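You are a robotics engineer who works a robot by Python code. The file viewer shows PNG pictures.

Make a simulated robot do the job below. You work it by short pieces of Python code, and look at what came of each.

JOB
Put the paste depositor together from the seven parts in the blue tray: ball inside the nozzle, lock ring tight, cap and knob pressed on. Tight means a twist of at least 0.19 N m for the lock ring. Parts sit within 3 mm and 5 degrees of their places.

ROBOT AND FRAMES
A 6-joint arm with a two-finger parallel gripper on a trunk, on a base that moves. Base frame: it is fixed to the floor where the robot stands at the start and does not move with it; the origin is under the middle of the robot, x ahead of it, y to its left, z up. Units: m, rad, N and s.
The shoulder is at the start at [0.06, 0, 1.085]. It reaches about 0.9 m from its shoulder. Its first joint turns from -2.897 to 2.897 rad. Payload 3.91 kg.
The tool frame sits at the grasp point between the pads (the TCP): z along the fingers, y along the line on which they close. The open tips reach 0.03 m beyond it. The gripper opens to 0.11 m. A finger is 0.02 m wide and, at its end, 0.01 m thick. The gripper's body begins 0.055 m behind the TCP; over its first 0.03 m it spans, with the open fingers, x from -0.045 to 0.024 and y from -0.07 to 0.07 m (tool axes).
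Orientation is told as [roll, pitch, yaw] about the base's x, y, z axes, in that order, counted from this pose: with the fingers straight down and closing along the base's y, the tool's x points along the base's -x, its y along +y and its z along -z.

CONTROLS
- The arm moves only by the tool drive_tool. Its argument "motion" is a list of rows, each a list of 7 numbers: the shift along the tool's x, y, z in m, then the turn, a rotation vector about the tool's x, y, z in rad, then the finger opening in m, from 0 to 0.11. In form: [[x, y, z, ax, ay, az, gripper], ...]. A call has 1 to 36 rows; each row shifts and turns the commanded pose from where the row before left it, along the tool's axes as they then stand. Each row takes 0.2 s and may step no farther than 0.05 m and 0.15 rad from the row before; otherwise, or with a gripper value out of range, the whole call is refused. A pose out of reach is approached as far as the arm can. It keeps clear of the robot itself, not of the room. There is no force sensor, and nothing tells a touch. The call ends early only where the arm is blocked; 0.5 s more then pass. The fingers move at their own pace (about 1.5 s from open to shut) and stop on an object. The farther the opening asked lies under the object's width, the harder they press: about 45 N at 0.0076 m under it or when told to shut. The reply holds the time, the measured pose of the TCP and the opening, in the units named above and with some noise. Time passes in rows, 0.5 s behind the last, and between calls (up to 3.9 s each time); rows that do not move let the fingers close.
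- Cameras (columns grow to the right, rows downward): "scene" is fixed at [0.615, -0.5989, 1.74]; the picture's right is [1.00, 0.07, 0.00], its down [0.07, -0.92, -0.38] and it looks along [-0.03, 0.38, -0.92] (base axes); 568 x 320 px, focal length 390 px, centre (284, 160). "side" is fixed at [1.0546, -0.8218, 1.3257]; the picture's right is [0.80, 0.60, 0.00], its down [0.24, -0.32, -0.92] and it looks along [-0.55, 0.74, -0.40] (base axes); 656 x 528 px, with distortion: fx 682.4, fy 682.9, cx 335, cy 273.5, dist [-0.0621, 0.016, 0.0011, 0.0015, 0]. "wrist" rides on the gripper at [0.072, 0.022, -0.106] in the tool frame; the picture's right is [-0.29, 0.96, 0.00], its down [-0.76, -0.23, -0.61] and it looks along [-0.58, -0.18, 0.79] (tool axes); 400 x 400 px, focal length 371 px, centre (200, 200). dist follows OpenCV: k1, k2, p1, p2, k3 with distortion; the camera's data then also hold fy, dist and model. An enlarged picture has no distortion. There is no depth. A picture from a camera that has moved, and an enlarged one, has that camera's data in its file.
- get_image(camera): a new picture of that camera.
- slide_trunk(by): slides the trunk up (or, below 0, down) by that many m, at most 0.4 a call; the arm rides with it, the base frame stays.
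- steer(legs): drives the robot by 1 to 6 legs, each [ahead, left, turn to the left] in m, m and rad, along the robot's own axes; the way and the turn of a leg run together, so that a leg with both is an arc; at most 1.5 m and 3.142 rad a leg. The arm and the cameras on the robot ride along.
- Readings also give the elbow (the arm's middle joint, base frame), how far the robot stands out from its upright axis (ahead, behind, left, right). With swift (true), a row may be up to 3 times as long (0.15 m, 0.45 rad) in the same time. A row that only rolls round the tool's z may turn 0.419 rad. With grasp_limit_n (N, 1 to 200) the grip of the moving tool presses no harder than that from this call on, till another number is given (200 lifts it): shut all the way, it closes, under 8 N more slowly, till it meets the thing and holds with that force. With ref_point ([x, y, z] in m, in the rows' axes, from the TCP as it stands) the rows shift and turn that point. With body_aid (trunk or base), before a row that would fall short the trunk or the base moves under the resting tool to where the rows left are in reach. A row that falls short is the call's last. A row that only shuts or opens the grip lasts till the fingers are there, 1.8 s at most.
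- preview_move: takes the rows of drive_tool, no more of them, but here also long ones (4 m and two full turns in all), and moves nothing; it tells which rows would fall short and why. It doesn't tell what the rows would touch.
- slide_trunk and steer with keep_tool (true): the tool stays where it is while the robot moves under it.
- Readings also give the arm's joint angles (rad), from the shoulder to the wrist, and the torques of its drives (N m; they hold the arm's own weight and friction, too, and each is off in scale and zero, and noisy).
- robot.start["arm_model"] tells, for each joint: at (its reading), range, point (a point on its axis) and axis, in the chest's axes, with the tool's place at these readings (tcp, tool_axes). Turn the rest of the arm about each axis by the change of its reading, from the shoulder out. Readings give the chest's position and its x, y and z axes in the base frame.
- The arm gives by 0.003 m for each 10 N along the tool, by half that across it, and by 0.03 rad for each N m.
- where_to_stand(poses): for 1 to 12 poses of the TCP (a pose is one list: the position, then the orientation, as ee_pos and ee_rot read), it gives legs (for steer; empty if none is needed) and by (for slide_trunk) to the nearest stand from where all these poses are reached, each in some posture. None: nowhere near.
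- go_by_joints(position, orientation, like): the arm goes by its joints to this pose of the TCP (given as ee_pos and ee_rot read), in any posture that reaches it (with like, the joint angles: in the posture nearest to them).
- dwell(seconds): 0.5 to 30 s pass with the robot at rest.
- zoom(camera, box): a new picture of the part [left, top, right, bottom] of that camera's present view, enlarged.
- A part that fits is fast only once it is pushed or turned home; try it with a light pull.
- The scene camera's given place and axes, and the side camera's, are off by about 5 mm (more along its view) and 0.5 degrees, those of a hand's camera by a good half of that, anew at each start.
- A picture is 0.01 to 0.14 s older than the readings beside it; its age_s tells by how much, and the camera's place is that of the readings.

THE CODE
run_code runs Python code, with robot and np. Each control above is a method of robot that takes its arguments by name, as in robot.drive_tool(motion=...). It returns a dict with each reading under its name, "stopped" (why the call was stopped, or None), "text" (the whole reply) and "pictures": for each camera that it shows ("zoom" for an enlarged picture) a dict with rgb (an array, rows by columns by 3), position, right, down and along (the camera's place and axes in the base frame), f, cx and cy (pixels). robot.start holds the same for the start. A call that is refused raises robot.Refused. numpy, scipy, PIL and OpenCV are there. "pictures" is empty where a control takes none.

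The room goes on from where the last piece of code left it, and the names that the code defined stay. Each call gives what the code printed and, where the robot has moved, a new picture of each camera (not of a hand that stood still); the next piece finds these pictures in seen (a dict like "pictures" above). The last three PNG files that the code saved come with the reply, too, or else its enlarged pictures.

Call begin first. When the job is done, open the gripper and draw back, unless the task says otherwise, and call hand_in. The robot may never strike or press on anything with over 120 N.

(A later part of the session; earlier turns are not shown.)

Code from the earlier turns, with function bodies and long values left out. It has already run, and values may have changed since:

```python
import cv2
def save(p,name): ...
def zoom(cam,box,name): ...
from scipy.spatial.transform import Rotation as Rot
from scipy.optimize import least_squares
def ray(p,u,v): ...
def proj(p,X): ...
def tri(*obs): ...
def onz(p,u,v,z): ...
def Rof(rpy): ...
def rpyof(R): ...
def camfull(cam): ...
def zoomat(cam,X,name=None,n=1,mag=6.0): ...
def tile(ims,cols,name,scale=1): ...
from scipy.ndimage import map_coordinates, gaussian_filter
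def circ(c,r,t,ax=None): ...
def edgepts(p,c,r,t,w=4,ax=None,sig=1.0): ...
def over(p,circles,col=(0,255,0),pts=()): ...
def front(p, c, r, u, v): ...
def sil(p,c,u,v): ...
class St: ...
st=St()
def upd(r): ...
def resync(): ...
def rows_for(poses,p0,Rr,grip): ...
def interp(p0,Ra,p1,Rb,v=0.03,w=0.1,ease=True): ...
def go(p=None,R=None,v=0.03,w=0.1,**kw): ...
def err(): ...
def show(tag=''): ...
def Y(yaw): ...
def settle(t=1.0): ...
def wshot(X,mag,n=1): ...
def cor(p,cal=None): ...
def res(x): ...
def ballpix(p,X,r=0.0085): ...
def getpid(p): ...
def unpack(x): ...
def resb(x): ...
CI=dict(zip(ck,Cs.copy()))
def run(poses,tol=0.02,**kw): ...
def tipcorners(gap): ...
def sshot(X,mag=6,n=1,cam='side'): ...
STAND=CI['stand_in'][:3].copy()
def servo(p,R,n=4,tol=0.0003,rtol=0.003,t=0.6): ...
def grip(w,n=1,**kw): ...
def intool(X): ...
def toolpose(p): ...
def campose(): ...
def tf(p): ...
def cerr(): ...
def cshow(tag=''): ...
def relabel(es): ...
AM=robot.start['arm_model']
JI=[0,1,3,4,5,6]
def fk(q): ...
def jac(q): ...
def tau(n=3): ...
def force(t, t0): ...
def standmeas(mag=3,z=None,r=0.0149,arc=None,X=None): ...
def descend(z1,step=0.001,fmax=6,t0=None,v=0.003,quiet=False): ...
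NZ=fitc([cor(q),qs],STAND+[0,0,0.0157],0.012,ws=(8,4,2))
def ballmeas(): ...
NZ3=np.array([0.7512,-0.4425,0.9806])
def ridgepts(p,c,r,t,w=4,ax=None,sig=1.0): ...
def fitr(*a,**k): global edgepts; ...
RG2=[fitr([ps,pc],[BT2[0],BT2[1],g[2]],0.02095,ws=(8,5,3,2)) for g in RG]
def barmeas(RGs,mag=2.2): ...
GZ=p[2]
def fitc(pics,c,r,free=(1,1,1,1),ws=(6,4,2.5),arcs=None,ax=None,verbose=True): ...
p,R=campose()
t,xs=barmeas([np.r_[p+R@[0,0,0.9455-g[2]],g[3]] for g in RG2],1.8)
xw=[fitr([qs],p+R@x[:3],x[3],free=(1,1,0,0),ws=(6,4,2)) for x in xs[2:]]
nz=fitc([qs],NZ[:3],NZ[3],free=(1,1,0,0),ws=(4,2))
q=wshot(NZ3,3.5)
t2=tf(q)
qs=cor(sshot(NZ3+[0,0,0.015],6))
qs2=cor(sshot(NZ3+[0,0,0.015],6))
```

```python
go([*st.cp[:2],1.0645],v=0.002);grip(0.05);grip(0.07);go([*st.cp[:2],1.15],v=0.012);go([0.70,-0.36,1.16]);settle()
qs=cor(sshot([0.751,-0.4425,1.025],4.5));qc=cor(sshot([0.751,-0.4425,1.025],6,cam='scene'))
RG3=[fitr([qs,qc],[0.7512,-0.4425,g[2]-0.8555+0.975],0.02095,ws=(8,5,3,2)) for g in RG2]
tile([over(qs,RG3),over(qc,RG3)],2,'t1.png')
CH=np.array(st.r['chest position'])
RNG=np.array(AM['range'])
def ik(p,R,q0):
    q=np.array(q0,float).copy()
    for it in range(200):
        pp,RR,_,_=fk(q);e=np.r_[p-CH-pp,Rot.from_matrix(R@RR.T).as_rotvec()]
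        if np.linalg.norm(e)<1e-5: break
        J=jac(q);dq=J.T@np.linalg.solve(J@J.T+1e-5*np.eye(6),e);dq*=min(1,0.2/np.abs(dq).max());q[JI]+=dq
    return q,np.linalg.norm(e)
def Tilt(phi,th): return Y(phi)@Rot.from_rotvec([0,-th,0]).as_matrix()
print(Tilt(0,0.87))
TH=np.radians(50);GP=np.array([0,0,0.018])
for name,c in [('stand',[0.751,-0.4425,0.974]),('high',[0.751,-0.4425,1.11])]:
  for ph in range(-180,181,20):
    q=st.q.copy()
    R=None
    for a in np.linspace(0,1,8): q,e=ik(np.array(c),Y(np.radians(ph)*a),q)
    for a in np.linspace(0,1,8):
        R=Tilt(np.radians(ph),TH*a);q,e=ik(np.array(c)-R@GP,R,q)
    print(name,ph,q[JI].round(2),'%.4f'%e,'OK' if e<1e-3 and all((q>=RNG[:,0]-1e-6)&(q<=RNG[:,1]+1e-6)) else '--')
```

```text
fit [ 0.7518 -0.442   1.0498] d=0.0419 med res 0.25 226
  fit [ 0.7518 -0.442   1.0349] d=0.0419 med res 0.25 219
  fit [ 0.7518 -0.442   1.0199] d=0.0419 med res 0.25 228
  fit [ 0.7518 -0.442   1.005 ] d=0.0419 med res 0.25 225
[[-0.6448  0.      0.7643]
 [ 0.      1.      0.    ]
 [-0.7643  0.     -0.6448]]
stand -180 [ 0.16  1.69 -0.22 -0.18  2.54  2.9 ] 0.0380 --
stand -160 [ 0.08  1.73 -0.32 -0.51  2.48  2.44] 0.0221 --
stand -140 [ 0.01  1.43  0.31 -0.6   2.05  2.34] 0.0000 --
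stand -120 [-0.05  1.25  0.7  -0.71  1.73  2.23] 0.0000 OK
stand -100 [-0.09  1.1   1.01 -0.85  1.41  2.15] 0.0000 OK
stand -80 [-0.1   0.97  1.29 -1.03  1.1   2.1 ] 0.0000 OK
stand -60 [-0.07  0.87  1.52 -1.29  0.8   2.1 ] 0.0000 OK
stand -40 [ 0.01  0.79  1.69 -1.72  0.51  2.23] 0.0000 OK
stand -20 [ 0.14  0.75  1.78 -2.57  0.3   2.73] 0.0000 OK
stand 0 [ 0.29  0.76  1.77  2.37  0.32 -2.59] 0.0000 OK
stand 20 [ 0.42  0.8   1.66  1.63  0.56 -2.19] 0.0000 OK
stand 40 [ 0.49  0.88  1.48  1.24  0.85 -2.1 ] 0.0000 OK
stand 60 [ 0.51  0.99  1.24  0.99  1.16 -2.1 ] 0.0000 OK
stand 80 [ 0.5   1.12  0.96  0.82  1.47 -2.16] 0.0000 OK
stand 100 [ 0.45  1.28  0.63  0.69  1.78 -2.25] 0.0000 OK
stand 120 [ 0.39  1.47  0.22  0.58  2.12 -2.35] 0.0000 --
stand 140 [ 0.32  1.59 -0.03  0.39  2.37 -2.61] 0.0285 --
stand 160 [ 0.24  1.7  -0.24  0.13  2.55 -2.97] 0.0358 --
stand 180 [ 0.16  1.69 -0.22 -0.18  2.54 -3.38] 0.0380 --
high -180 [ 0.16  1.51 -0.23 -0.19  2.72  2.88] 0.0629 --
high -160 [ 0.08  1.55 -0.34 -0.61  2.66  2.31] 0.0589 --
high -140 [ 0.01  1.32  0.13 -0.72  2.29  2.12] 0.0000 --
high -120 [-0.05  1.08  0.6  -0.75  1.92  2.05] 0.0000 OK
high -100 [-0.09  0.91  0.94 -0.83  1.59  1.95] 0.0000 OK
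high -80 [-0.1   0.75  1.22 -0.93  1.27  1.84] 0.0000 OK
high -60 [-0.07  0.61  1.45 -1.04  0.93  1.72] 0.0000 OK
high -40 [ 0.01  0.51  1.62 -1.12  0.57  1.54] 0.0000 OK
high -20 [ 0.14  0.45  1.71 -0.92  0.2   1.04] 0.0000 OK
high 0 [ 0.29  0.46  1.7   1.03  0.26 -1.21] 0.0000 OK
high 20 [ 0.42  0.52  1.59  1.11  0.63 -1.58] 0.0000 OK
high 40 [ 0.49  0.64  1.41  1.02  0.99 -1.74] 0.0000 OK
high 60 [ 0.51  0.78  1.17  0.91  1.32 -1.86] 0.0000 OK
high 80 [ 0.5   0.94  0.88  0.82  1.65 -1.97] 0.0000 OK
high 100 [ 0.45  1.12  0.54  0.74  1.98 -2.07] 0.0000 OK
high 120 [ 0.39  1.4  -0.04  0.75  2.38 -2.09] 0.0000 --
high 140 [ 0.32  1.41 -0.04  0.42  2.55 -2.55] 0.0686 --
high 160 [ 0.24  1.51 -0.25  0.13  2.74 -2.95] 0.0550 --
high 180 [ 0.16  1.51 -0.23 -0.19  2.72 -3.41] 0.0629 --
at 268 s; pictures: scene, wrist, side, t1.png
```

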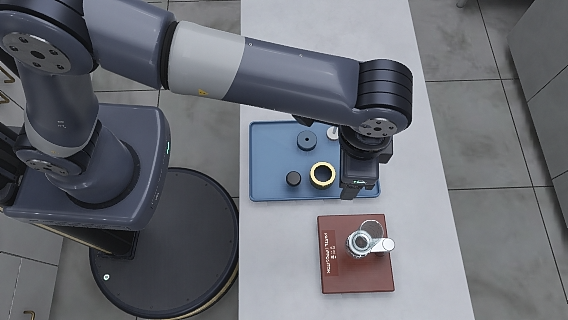

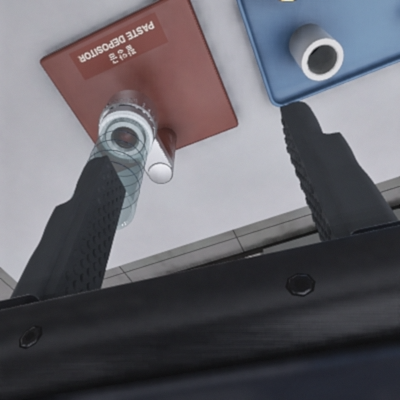

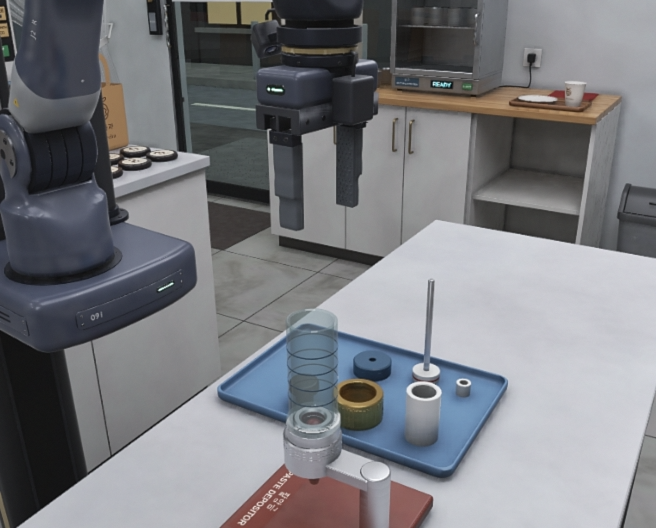

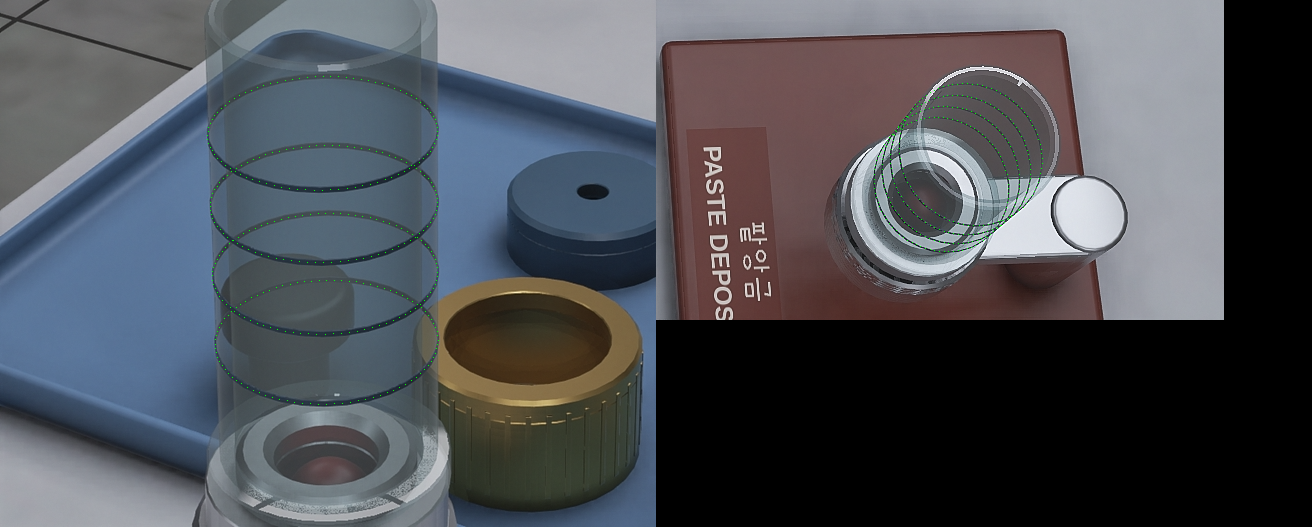

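```python
def Tilt(phi,th): return Y(phi)@Rot.from_rotvec([0,th,0]).as_matrix()
AX=np.array([0.7518,-0.442]);BTOP=1.0498+(0.9528-0.9295);print(BTOP)
RING=CI['ring_in'][:3].copy()
st.grip=0.08
go([RING[0]+0.001,RING[1]+0.0005,1.10],Y(0));go([*st.cp[:2],0.96],v=0.02);settle();cshow()
t,x=standmeas(2.2,r=0.0216,X=RING)
save({'rgb':over(t,[x])},'t1.png')
```

```text
1.0731000000000002
 cmd [ 0.681  -0.2691  0.96  ] err mm [-1.6 -0.7  0.8] mrad [ 1.9 -4.4 -5.2] gap 0.0806 tau [ -0.28 -17.19  -0.24  -5.     0.02   0.03  -0.04]
  fit [-0.0001 -0.0013  0.0741] d=0.0435 med res 0.24 120
at 273 s; pictures: scene, wrist, side, t1.png
```

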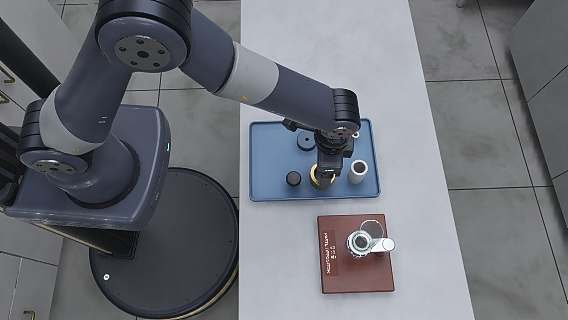

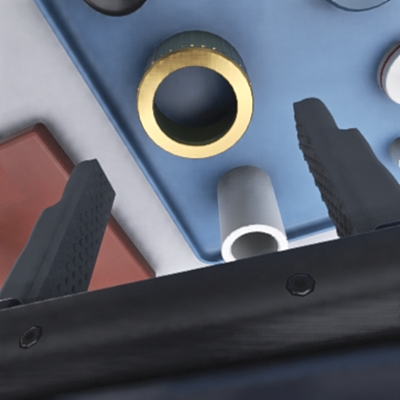

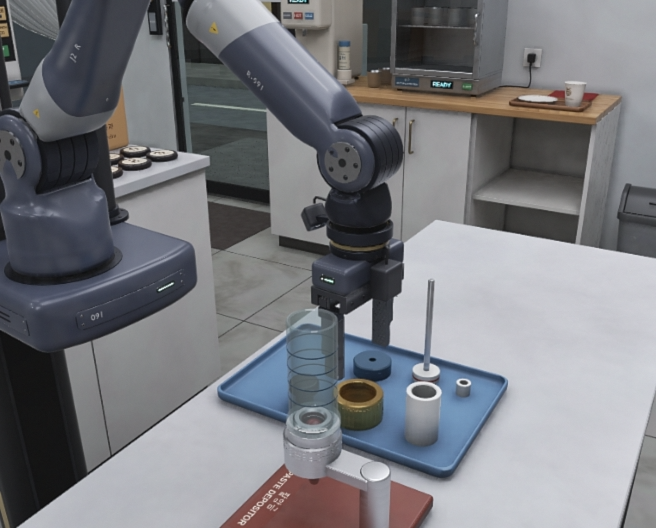

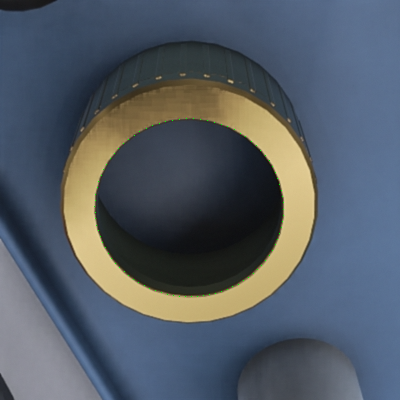

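```python
go(st.cp+st.cR@np.r_[x[:2]*0.7,0]);go([*st.cp[:2],0.9092],v=0.008);settle();cshow()
t,x=standmeas(1.8,r=0.0216,X=RING)
assert np.abs(x[:2]).max()<0.002
grip(0.067);grip(0.0,1,grasp_limit_n=7);settle();grip(0.0,1,grasp_limit_n=35);settle(0.5);cshow('closed')
t,x=standmeas(1.8,r=0.0216,X=RING)
go(st.cp+[0,0,0.012],v=0.003);settle();cshow()
def heldc(z,r,mag=1.8,c0=(0,0),free=(1,1,1,0),ws=(12,8,4,2)):
    p,R=campose();t=tf(wshot(p+R@[c0[0],c0[1],z],mag));return t,fitc([t],[c0[0],c0[1],z],r,free=free,ws=ws)
t,xr=heldc(0.0225,0.0217)
qs=cor(sshot(RING+[0,0,0.005],6))
tile([over(t,[xr]),qs['rgb']],2,'t1.png')
```

```text
cmd [ 0.681  -0.27    0.9092] err mm [-1.1 -0.1 -0.3] mrad [ 0.5 -4.6 -3.9] gap 0.0806 tau [ -0.13 -18.15  -0.29  -4.42  -0.01   0.    -0.05]
  fit [0.001  0.0009 0.0222] d=0.0431 med res 0.49 120
closed cmd [ 0.681  -0.27    0.9092] err mm [-1.6 -1.7  0.9] mrad [-3.2  2.8 -4. ] gap 0.0589 tau [ -0.4  -17.05  -0.1   -3.78   0.27   0.05  -0.09]
  fit [ 0.0004 -0.0004  0.0234] d=0.0435 med res 0.26 120
 cmd [ 0.681  -0.27    0.9212] err mm [-0.8 -0.2  0.8] mrad [-4.4  3.4 -5. ] gap 0.0589 tau [ -0.18 -18.89   0.08  -5.02   0.02   0.06  -0.06]
  fit [ 0.0006 -0.0003  0.023 ] d=0.0434 med res 0.26 120
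at 285 s; pictures: scene, wrist, side, t1.png
```

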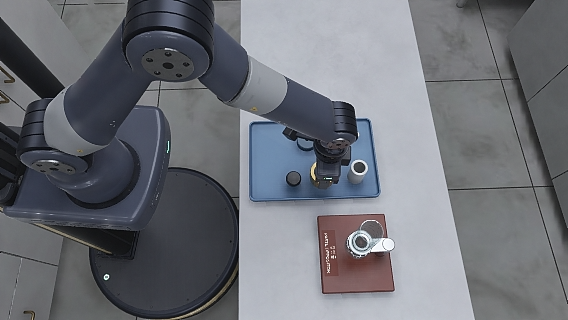

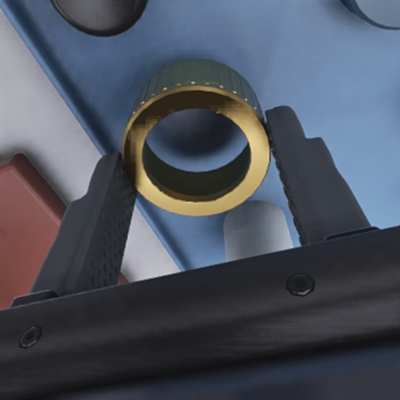

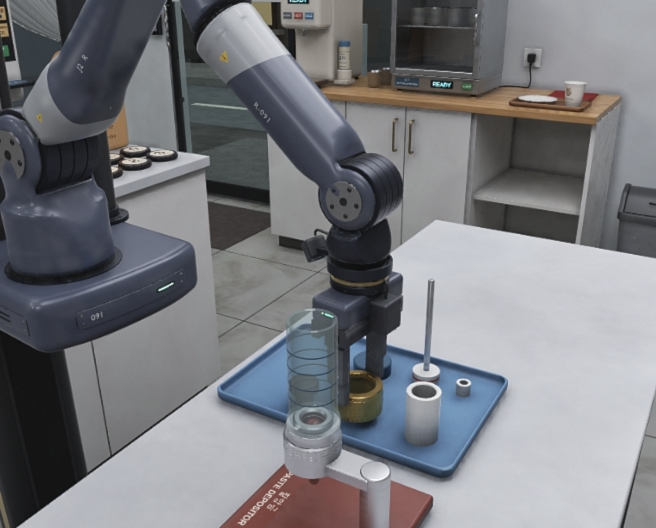

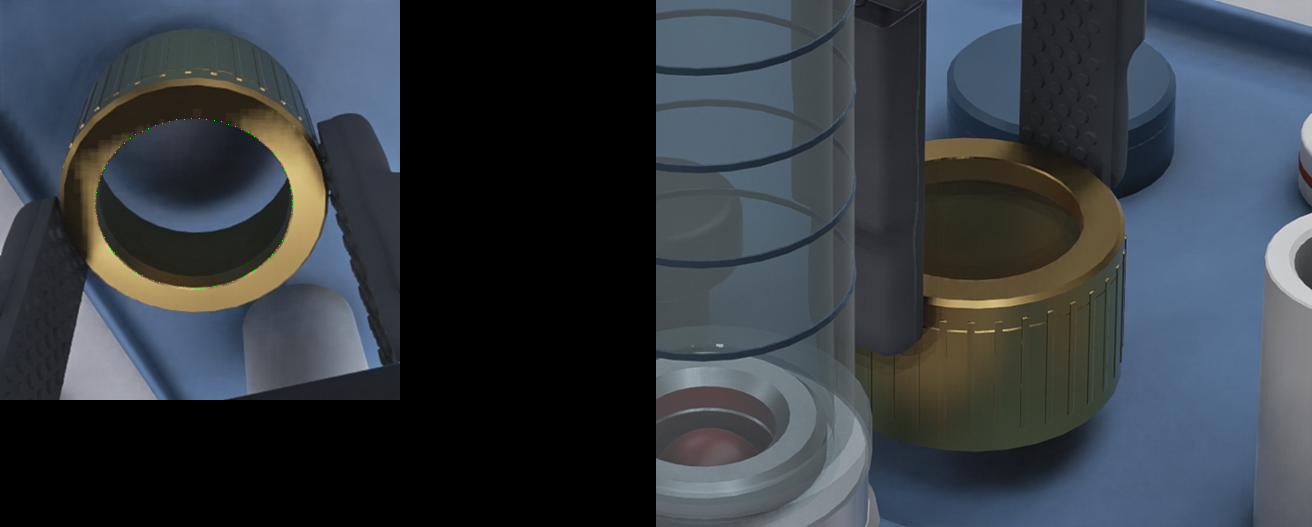

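```python
go([*st.cp[:2],1.16],v=0.02);go([AX[0]+0.0008,AX[1]+0.0004,1.16],Y(0.9),v=0.02,w=0.08);go([*st.cp[:2],1.136],v=0.006);settle();cshow()
t,xr=heldc(0.023,0.0217)
p,R=campose()
t2=tf(wshot([*AX,1.05],2.5));xb=[fitr([t2],R.T@(g[:3]-p),g[3],free=(1,1,0,0),ws=(8,4,2)) for g in RG3]
qs=cor(sshot([*AX,1.08],6))
tile([over(t,[xr]),over(t2,xb),over(qs,RG3+[np.r_[p+R@xr[:3],xr[3]],np.r_[p+R@(xr[:3]+[0,0,0.0312]),0.0295],[*AX,BTOP,0.0208]])],3,'t1.png')
print(p+R@xr[:3])
```

```text
cmd [ 0.7526 -0.4416  1.136 ] err mm [-1.3 -1.4 -0.2] mrad [-4.1  2.9 -3.8] gap 0.0589 tau [ -0.32 -20.19  -0.19  -7.57  -0.01   0.04  -0.07]
  fit [ 0.0008 -0.0001  0.0223] d=0.0434 med res 0.25 118
  fit [-0.0009 -0.0005  0.086 ] d=0.0419 med res 0.24 47
  fit [-0.0008 -0.0004  0.1009] d=0.0419 med res 0.46 67
  fit [-0.0007 -0.0004  0.1159] d=0.0419 med res 0.49 68
  fit [-0.0008 -0.0003  0.1309] d=0.0419 med res 0.30 56
[ 0.7507 -0.4438  1.1136]
at 294 s; pictures: scene, wrist, side, t1.png
```

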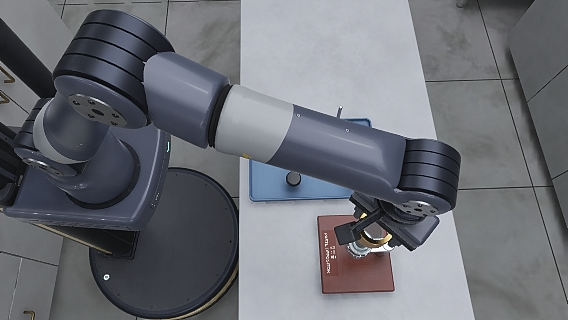

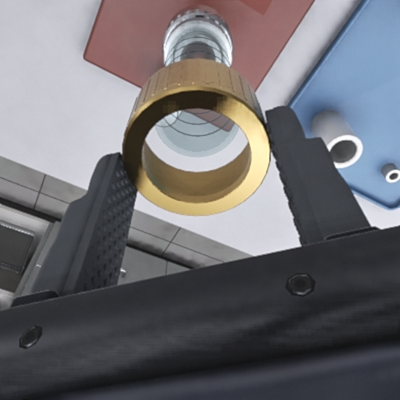

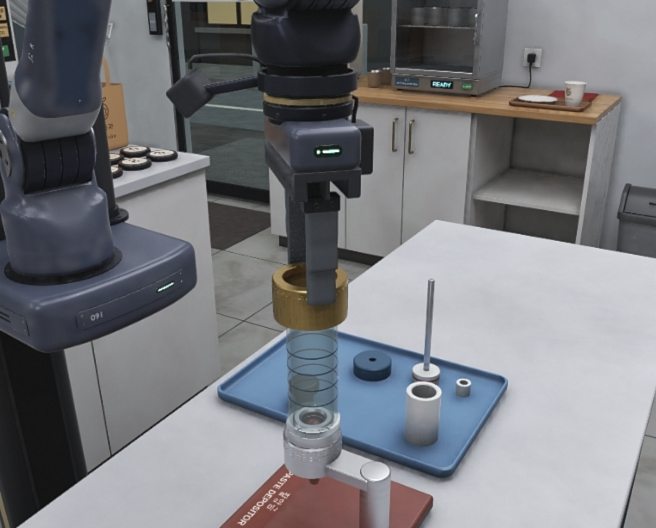

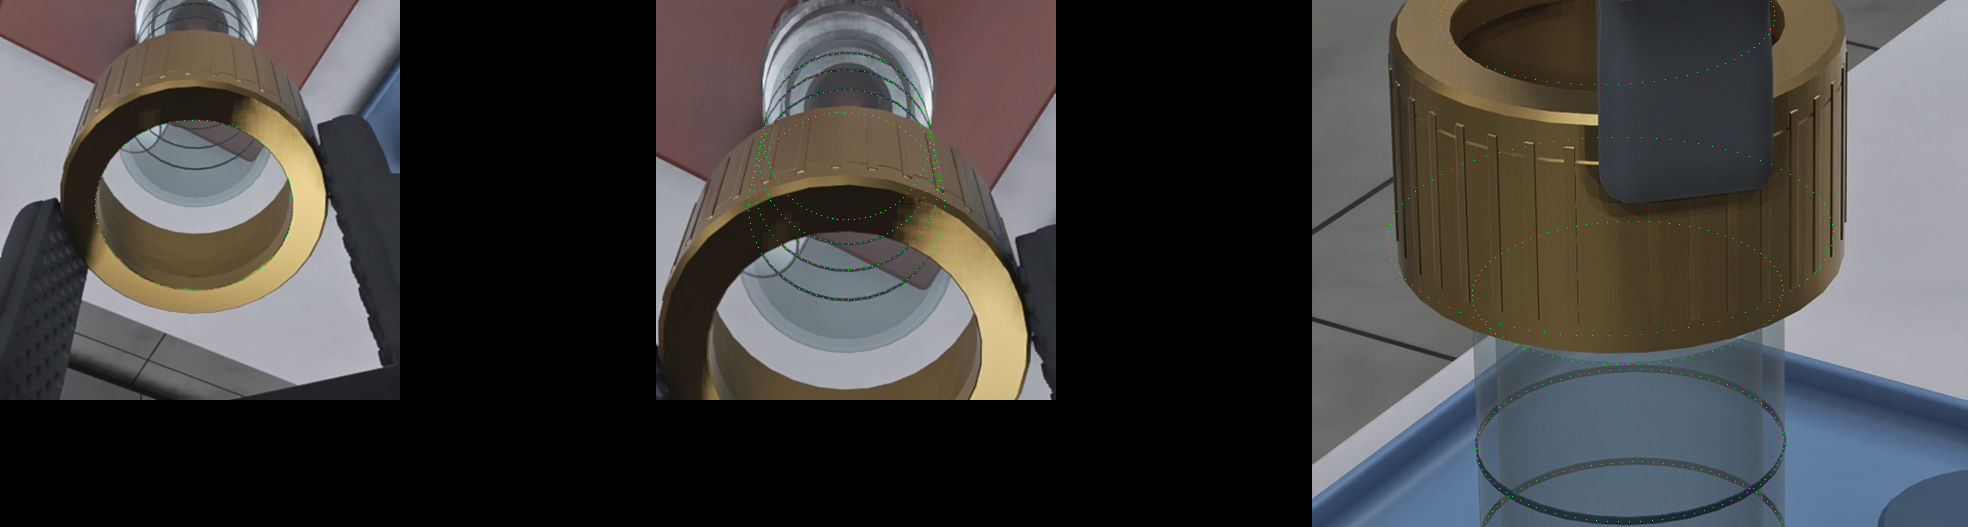

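```python
SR=np.array([0.78,0.625,0])
go(st.cp+0.001*SR);go([*st.cp[:2],1.1055],v=0.004);settle();cshow()
def sidelat(p,X,r,rows,w=12):
    # lateral offset (to the picture's right) of a vertical cylinder's silhouette from the vertical through X
    im=np.stack([gaussian_filter(p['rgb'][...,k].astype(float),(2,0.8)) for k in range(3)],-1)
    o=p['position'];e=np.array(X[:2])-o[:2];D=np.linalg.norm(e);e/=D;n=np.array([e[1],-e[0]]);out=[];pts=[]
    for z in rows:
        ss=[]
        for sg in(-1,1):
            u,v=proj(p,[*(np.array(X[:2])+sg*r*n),z]);us=np.arange(u-w,u+w,0.25)
            V=np.stack([map_coordinates(im[...,k],[us*0+v-0.5,us-0.5],order=1,mode='nearest') for k in range(3)],-1)
            G=np.linalg.norm(V[4:]-V[:-4],axis=1);ue=us[2:-2][G.argmax()]
            d=ray(p,ue,v)[1][:2];ss.append(D*(d@n)/np.linalg.norm(d));pts.append((ue,v))
        out.append(((ss[0]+ss[1])/2,ss[1]-ss[0]))
    return np.array(out)*1000,pts
def mark(im,pts):
    im=im.copy()
    for u,v in pts: cv2.drawMarker(im,(int(u),int(v)),(255,0,255),cv2.MARKER_CROSS,7,1)
    return im
WR=np.array([-0.29,0.957])
def ringcheck():
    p,R=campose()
    t,xr=heldc(0.0225,0.0217)
    t2=tf(wshot([*AX,1.04],2.2));xb=np.array([fitr([t2],R.T@(g[:3]-p),g[3],free=(1,1,0,0),ws=(8,4,2)) for g in RG3[1:3]])
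    print('wrist lateral mm',(xr[:2]-xb[:,:2].mean(0))@WR*1e3)
    qs=cor(sshot([*AX,p[2]-0.045],6))
    a,pa=sidelat(qs,AX,0.0295,p[2]-np.array([0.030,0.036,0.042,0.048]));b,pb=sidelat(qs,AX,0.0208,p[2]-np.array([0.07,0.075]))
    print('ring',a.round(2).tolist(),'barrel',b.round(2).tolist())
    tile([over(t,[xr]),over(t2,xb),mark(qs['rgb'],pa+pb)],3,'t1.png')
ringcheck()
```

```text
cmd [ 0.7534 -0.441   1.1055] err mm [-2.2 -0.2 -0.3] mrad [-5.   2.1 -1.5] gap 0.0589 tau [ -0.11 -20.43  -0.25  -7.53  -0.04   0.06  -0.05]
  fit [ 0.0008 -0.0001  0.0224] d=0.0434 med res 0.24 119
  fit [ 0.0006 -0.0004  0.0703] d=0.0419 med res 0.20 52
  fit [ 0.0006 -0.0004  0.0853] d=0.0419 med res 0.48 61
wrist lateral mm 0.15029077759117174
ring [[0.3, 59.69], [0.32, 59.66], [0.3, 59.77], [-0.12, 58.86]] barrel [[0.02, 42.21], [-0.0, 40.25]]
at 298 s; pictures: scene, wrist, side, t1.png
```

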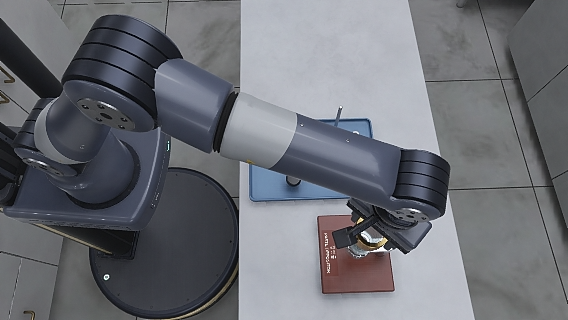

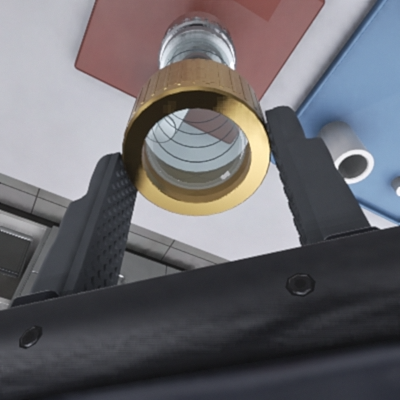

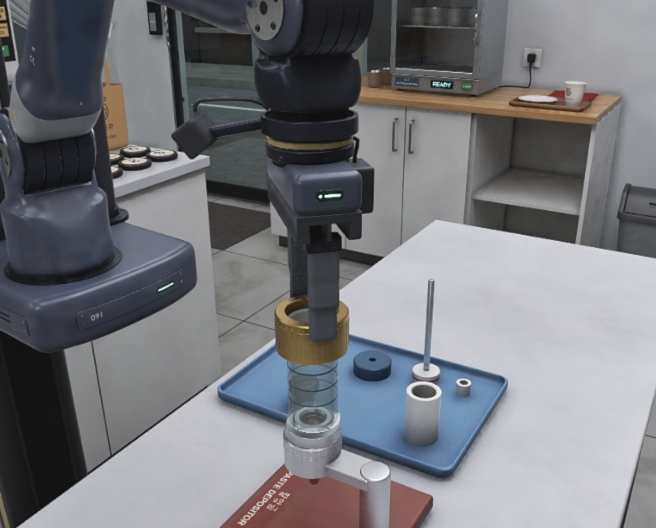

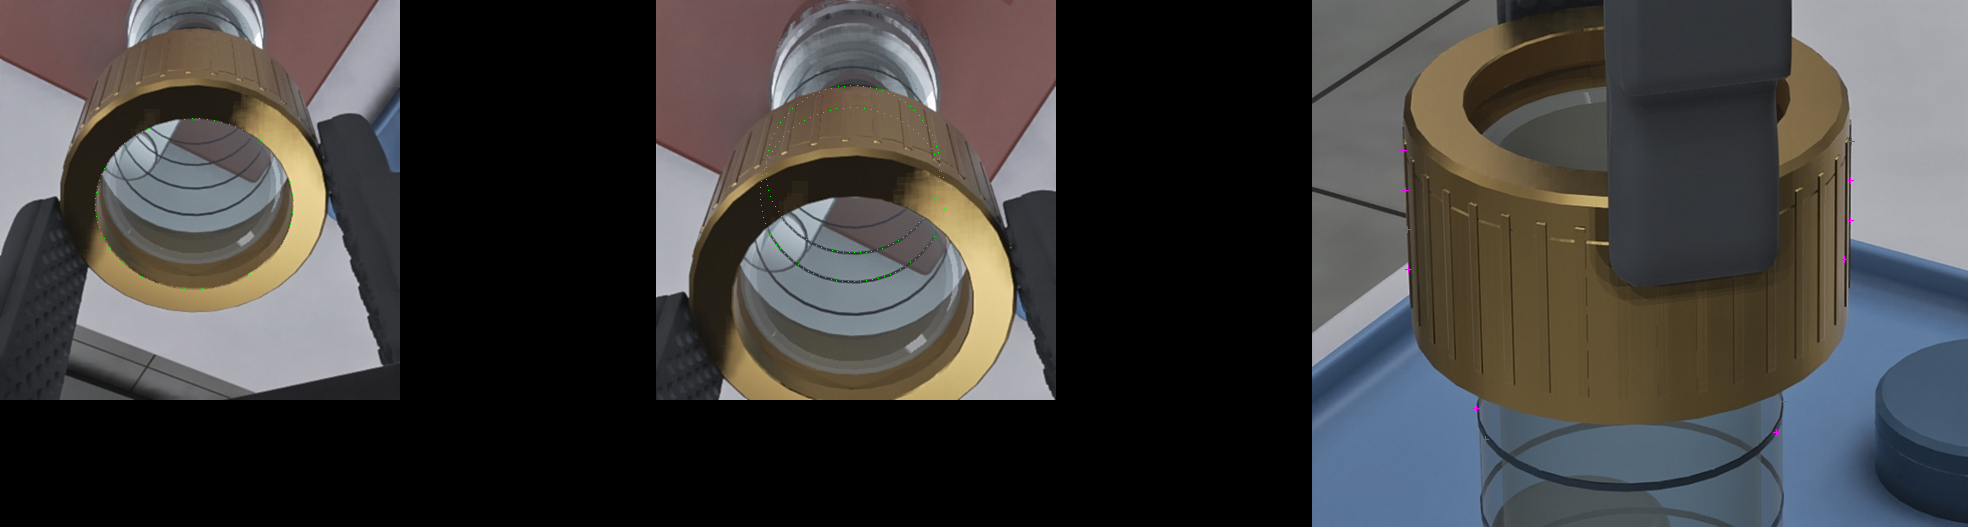

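```python
go(st.cp-0.0002*SR)
t0=descend(1.093,0.002,fmax=3.5)
assert st.cp[2]<1.0931
descend(1.028,0.013,fmax=3.5,t0=t0,v=0.004)
qs=cor(sshot([*AX,1.06],6));qs2=cor(sshot([*AX,0.98],6))
tile([qs['rgb'],qs2['rgb']],2,'t1.png')
```

```text
z cmd 1.1035 meas 1.1032 xy err [-0.7  0.4] F [ 0.4 -0.  -0.5] gap 0.0589
z cmd 1.1015 meas 1.1007 xy err [-1.5 -0.5] F [ 0.3  0.1 -0.4] gap 0.0589
z cmd 1.0995 meas 1.1000 xy err [-1.  1.] F [ 0.4 -0.  -0. ] gap 0.0589
z cmd 1.0975 meas 1.0975 xy err [-2.8 -0.7] F [ 0.6 -0.  -0.5] gap 0.0589
z cmd 1.0955 meas 1.0960 xy err [-1.3  0.2] F [ 0.3  0.1 -0.6] gap 0.0589
z cmd 1.0935 meas 1.0936 xy err [-1.3  0.2] F [ 0.5  0.2 -0.6] gap 0.0589
z cmd 1.0930 meas 1.0933 xy err [-2.2 -0.7] F [ 0.9  0.1 -0.4] gap 0.0589
z cmd 1.0800 meas 1.0796 xy err [-0.3 -0.9] F [ 1.1 -0.2 -1.1] gap 0.0589
z cmd 1.0670 meas 1.0667 xy err [-1.8 -0.1] F [ 1.2 -0.1 -0.7] gap 0.0589
z cmd 1.0540 meas 1.0539 xy err [-2.  -0.7] F [ 2.8 -0.5 -1.8] gap 0.0589
z cmd 1.0410 meas 1.0406 xy err [-0.5 -1. ] F [ 2.8 -0.4 -1.4] gap 0.0589
z cmd 1.0280 meas 1.0286 xy err [-1.8 -1.9] F [ 2.9 -0.6 -1.8] gap 0.0589
at 317 s; pictures: scene, wrist, side, t1.png
```

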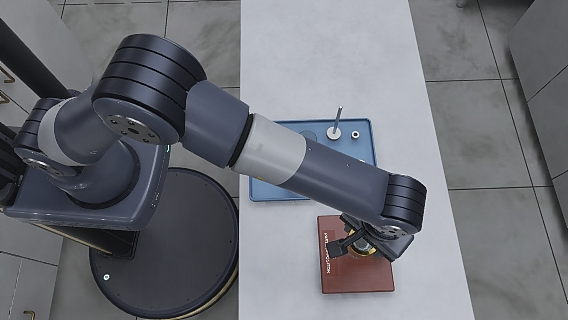

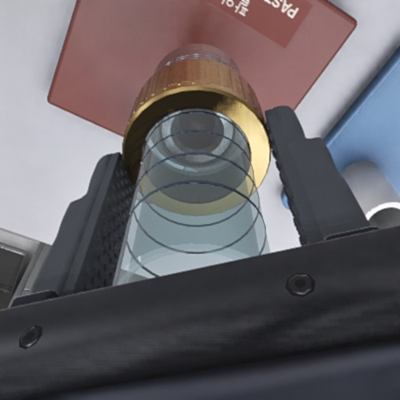

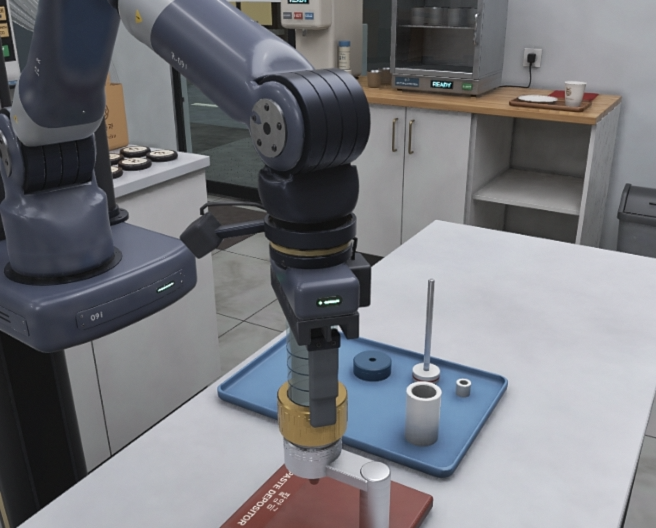

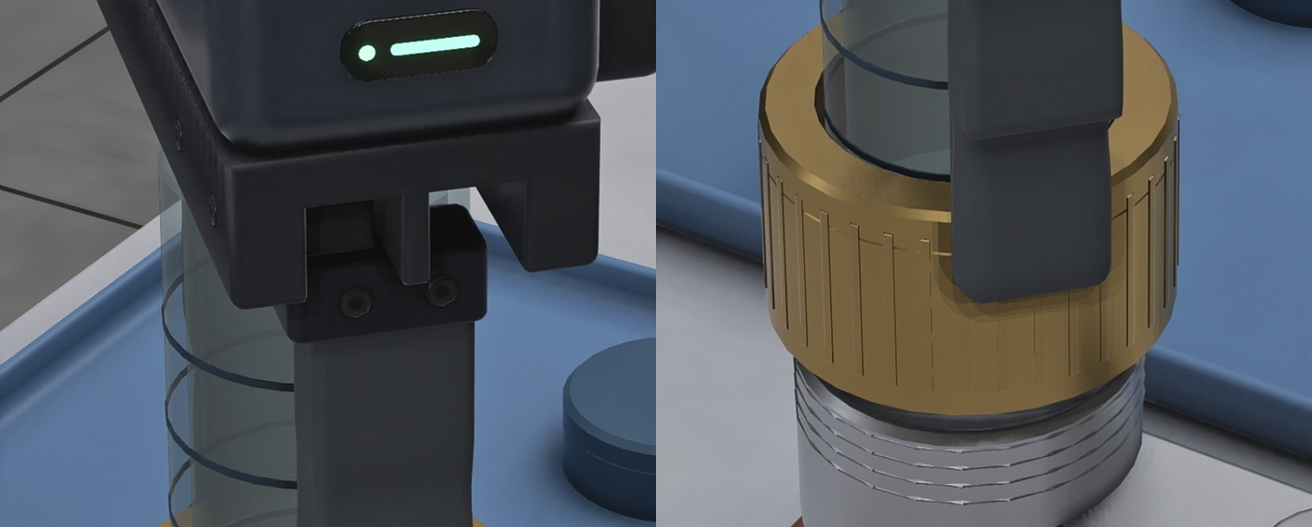

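```python
t0=tau(4)
descend(1.0185,0.001,fmax=2.5,t0=t0)
qs2=cor(sshot([*AX,0.98],6));save(qs2,'t1.png')
```

```text
z cmd 1.0270 meas 1.0260 xy err [-2.1 -1.3] F [-0.1 -0.  -0.4] gap 0.0589
z cmd 1.0260 meas 1.0257 xy err [-1.1  0.5] F [ 0.4 -0.1 -0.4] gap 0.0589
z cmd 1.0250 meas 1.0260 xy err [-1.1 -0.1] F [ 0.6 -0.1 -0.3] gap 0.0589
z cmd 1.0240 meas 1.0258 xy err [-0.6 -0.7] F [ 0.2 -0.  -0.3] gap 0.0589
z cmd 1.0230 meas 1.0229 xy err [-0.  -1.4] F [ 0.6 -0.2 -0.7] gap 0.0589
z cmd 1.0220 meas 1.0221 xy err [-0.7 -0.2] F [ 0.3 -0.1 -0.4] gap 0.0589
z cmd 1.0210 meas 1.0218 xy err [-1.2  0.1] F [ 0.1 -0.1 -0.3] gap 0.0589
z cmd 1.0200 meas 1.0201 xy err [-1.9  0.5] F [0.5 0.  0.9] gap 0.0588
z cmd 1.0190 meas 1.0201 xy err [-1.9  0.6] F [ 0.4 -0.6  3.8] gap 0.0588
at 327 s; pictures: scene, wrist, side, t1.png
```

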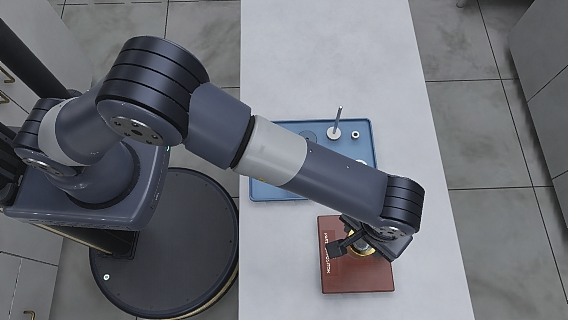

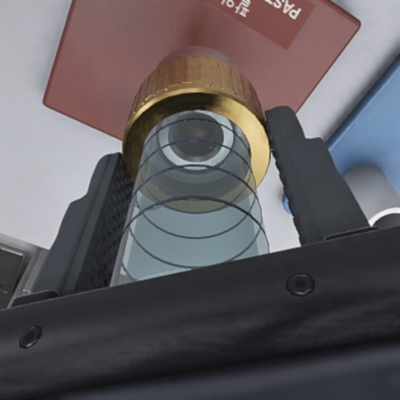

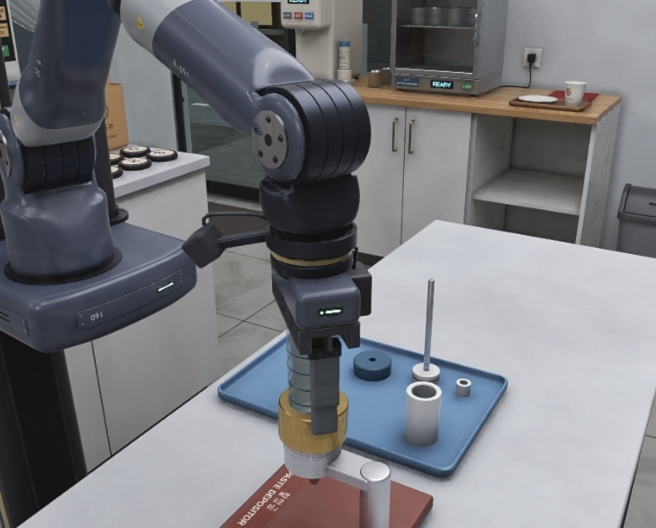

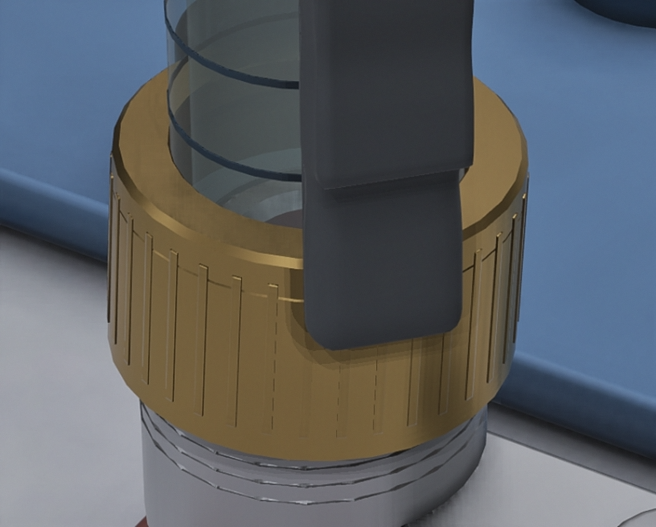

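```python
go(st.cp+[0,0,0.0018],v=0.002);settle(0.5)
grip(0.064);settle(0.5);qs=cor(sshot([*AX,0.98],6))
grip(0.085);go([*st.cp[:2],1.15],v=0.012);go([0.70,-0.37,1.16]);settle()
qs2=cor(sshot([*AX,0.98],6));qc=cor(sshot([*AX,0.98],6,cam='scene'))
xr=fitc([qs2,qc],[*AX,0.989],0.0285,ws=(20,12,6,3))
RG4=[fitr([qs2,qc],g[:3],g[3],ws=(5,3,2)) for g in RG3[2:]]
tile([qs['rgb'],over(qs2,[xr]),over(qc,[xr])],3,'t1.png')
```

```text
fit [ 0.7517 -0.4414  0.9905] d=0.0578 med res 0.35 172
  fit [ 0.7513 -0.442   1.0197] d=0.0419 med res 0.34 168
  fit [ 0.7513 -0.442   1.0048] d=0.0420 med res 0.27 223
at 337 s; pictures: scene, wrist, side, t1.png
```

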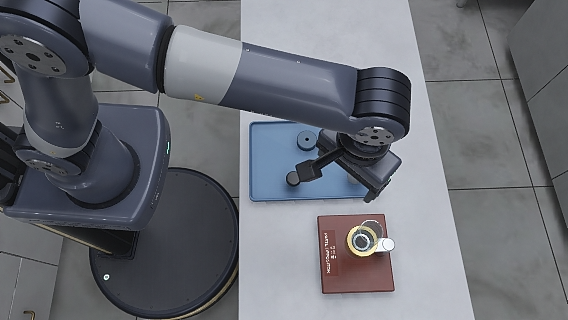

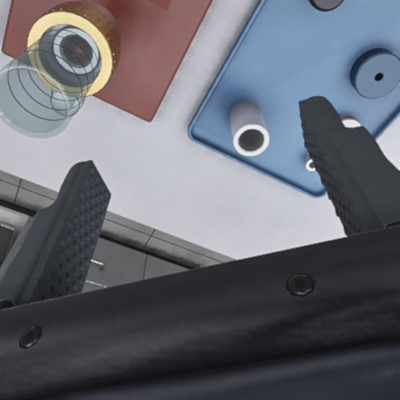

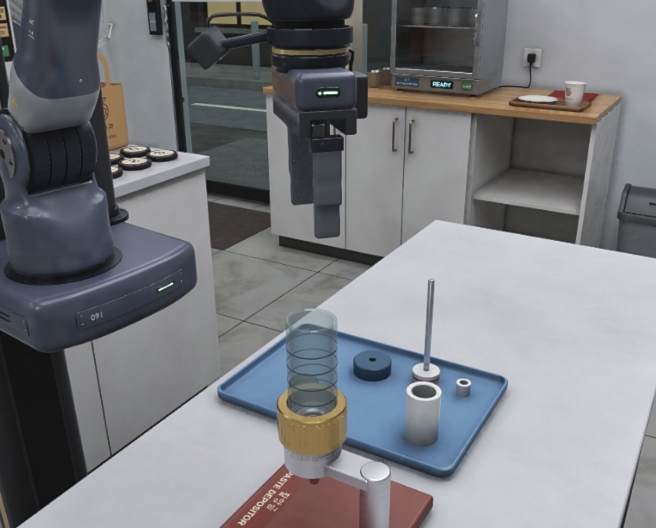

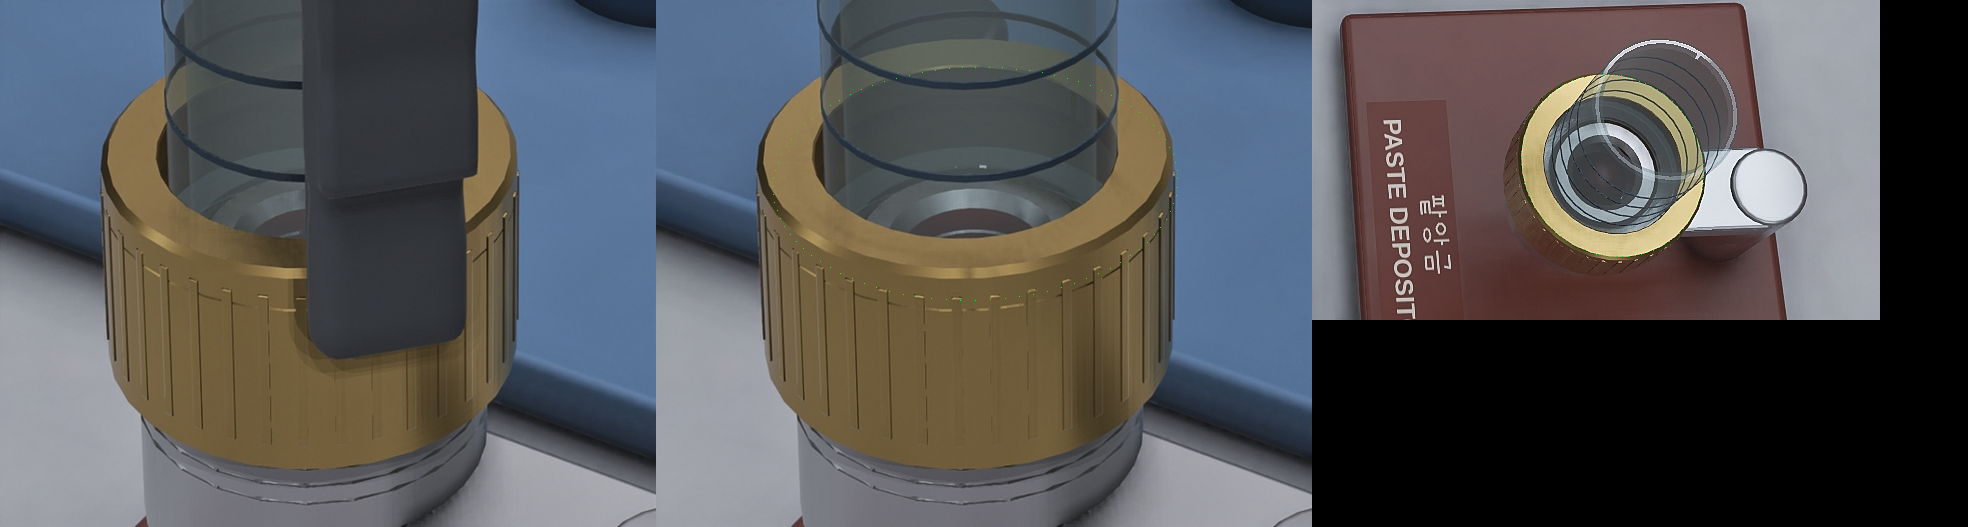

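```python
def ringfit(z0=0.995,both=True):
    qs=cor(sshot([*AX,0.98],6));pics=[qs]
    a,pa=sidelat(qs,AX,0.0295,z0-np.array([0.008,0.014,0.02]))
    x=fitc([qs],[*AX,z0],0.0285,free=(1,1,0,0),ws=(8,4,2),verbose=False)
    return qs,x,a
for z in (0.994,0.9955,0.997):
    print(fitc([qs2,qc],[0.7511,-0.4422,z],0.0285,ws=(6,4,2)))
AXR=np.array([0.7512,-0.4423])
def gpose(ph,zc,off=0.0,d=np.zeros(3)):
    a=np.radians(ph);R=Tilt(a,TH)
    return np.array([*AXR,zc])-R@GP+off*np.array([np.cos(a),np.sin(a),0])+d,R
for ph in (-80,-100,-130,-160,-175):
    q=st.q.copy()
    for a in np.linspace(0,1,10): q,e=ik(np.array([0.69,-0.52,1.16]),Y(0.9+(np.radians(-130)-0.9)*a),q)
    for a in np.linspace(0,1,10): q,e=ik(np.array([0.69,-0.52,1.16]),Tilt(np.radians(-130),TH*a),q)
    for a in np.linspace(0,1,10): q,e=ik(*gpose(-130+(ph+130)*a,0.98),q)
    print(ph,q[JI].round(2),e)
p1,R1=gpose(-130,1.15,0.10)
go([0.68,-0.45,1.17],Y(-0.7),w=0.12);go([p1[0],p1[1],1.17],Y(np.radians(-130)),w=0.12);go(p1,R1,w=0.08);settle();cshow();print(st.q)
```

```text
fit [ 0.751  -0.4421  0.9941] d=0.0576 med res 0.22 155
[ 0.7511 -0.4422  0.9941  0.0288]
  fit [ 0.7508 -0.4425  0.9958] d=0.0573 med res 0.24 223
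[ 0.7508 -0.4425  0.9958  0.0287]
  fit [ 0.7508 -0.4425  0.9958] d=0.0573 med res 0.22 222
[ 0.7508 -0.4425  0.9958  0.0287]
-80 [0.45 1.27 0.64 0.69 1.79 0.9 ] 1.271892254234831e-06
-100 [0.5  1.11 0.96 0.82 1.47 0.99] 1.5238648087112412e-07
-130 [0.51 0.92 1.37 1.09 1.01 1.06] 6.894589114573148e-08
-160 [0.42 0.79 1.66 1.6  0.56 0.98] 2.91901032468058e-06
-175 [0.33 0.75 1.75 2.1  0.36 0.74] 2.1621373756457036e-08
 cmd [ 0.6781 -0.5295  1.1616] err mm [-1.7 -0.3 -1.7] mrad [-0.  -0.7 -1.9] gap 0.0849 tau [ -0.17 -16.36  -0.17  -6.3    0.86   0.25  -0.05]
[0.709 0.628 0.    1.292 0.902 1.356 1.292]
at 348 s; pictures: scene, wrist, side
```

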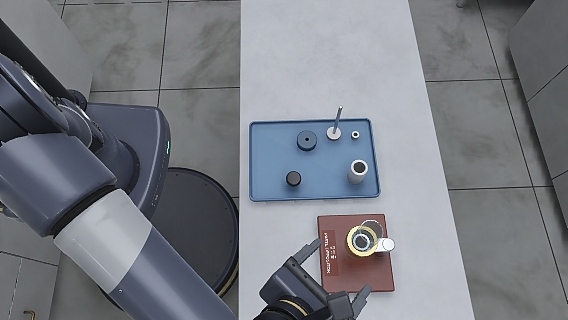

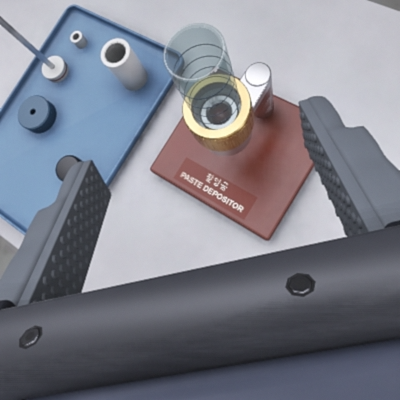

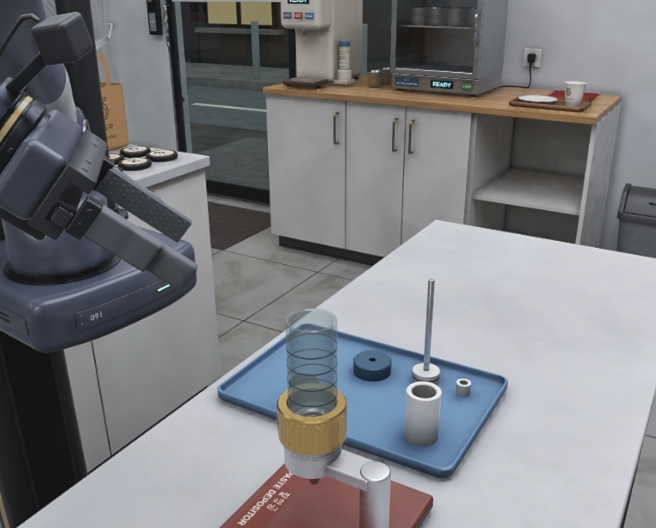

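```python
AXR=np.array([0.7508,-0.4425]);ZT=0.9958
go(*gpose(-130,ZT-0.0135,0.10),v=0.02);go(*gpose(-130,ZT-0.0135,0.025),v=0.01);settle();cshow()
def ringw(zt,mag=1.8,verbose=True):
    q=wshot([*AXR,zt],mag);c=cor(q);p,R=toolpose(q)
    x=fitc([c],[*AXR,zt],0.02865,free=(1,1,0,0),ws=(10,6,3,2),verbose=verbose)
    return c,x,p,R
c,x,p,R=ringw(ZT)
qs=cor(sshot([0.73,-0.465,1.03],3))
tile([over(c,[x]),qs['rgb']],2,'t1.png')
```

```text
cmd [ 0.7259 -0.4722  0.9939] err mm [-0.4 -0.8 -0.9] mrad [ 0.3 -0.6 -1.4] gap 0.0849 tau [ -0.18 -18.91  -0.08  -4.78   0.69   0.51  -0.04]
  fit [ 0.7514 -0.4415  0.9958] d=0.0573 med res 0.58 84
at 354 s; pictures: scene, wrist, side, t1.png
```

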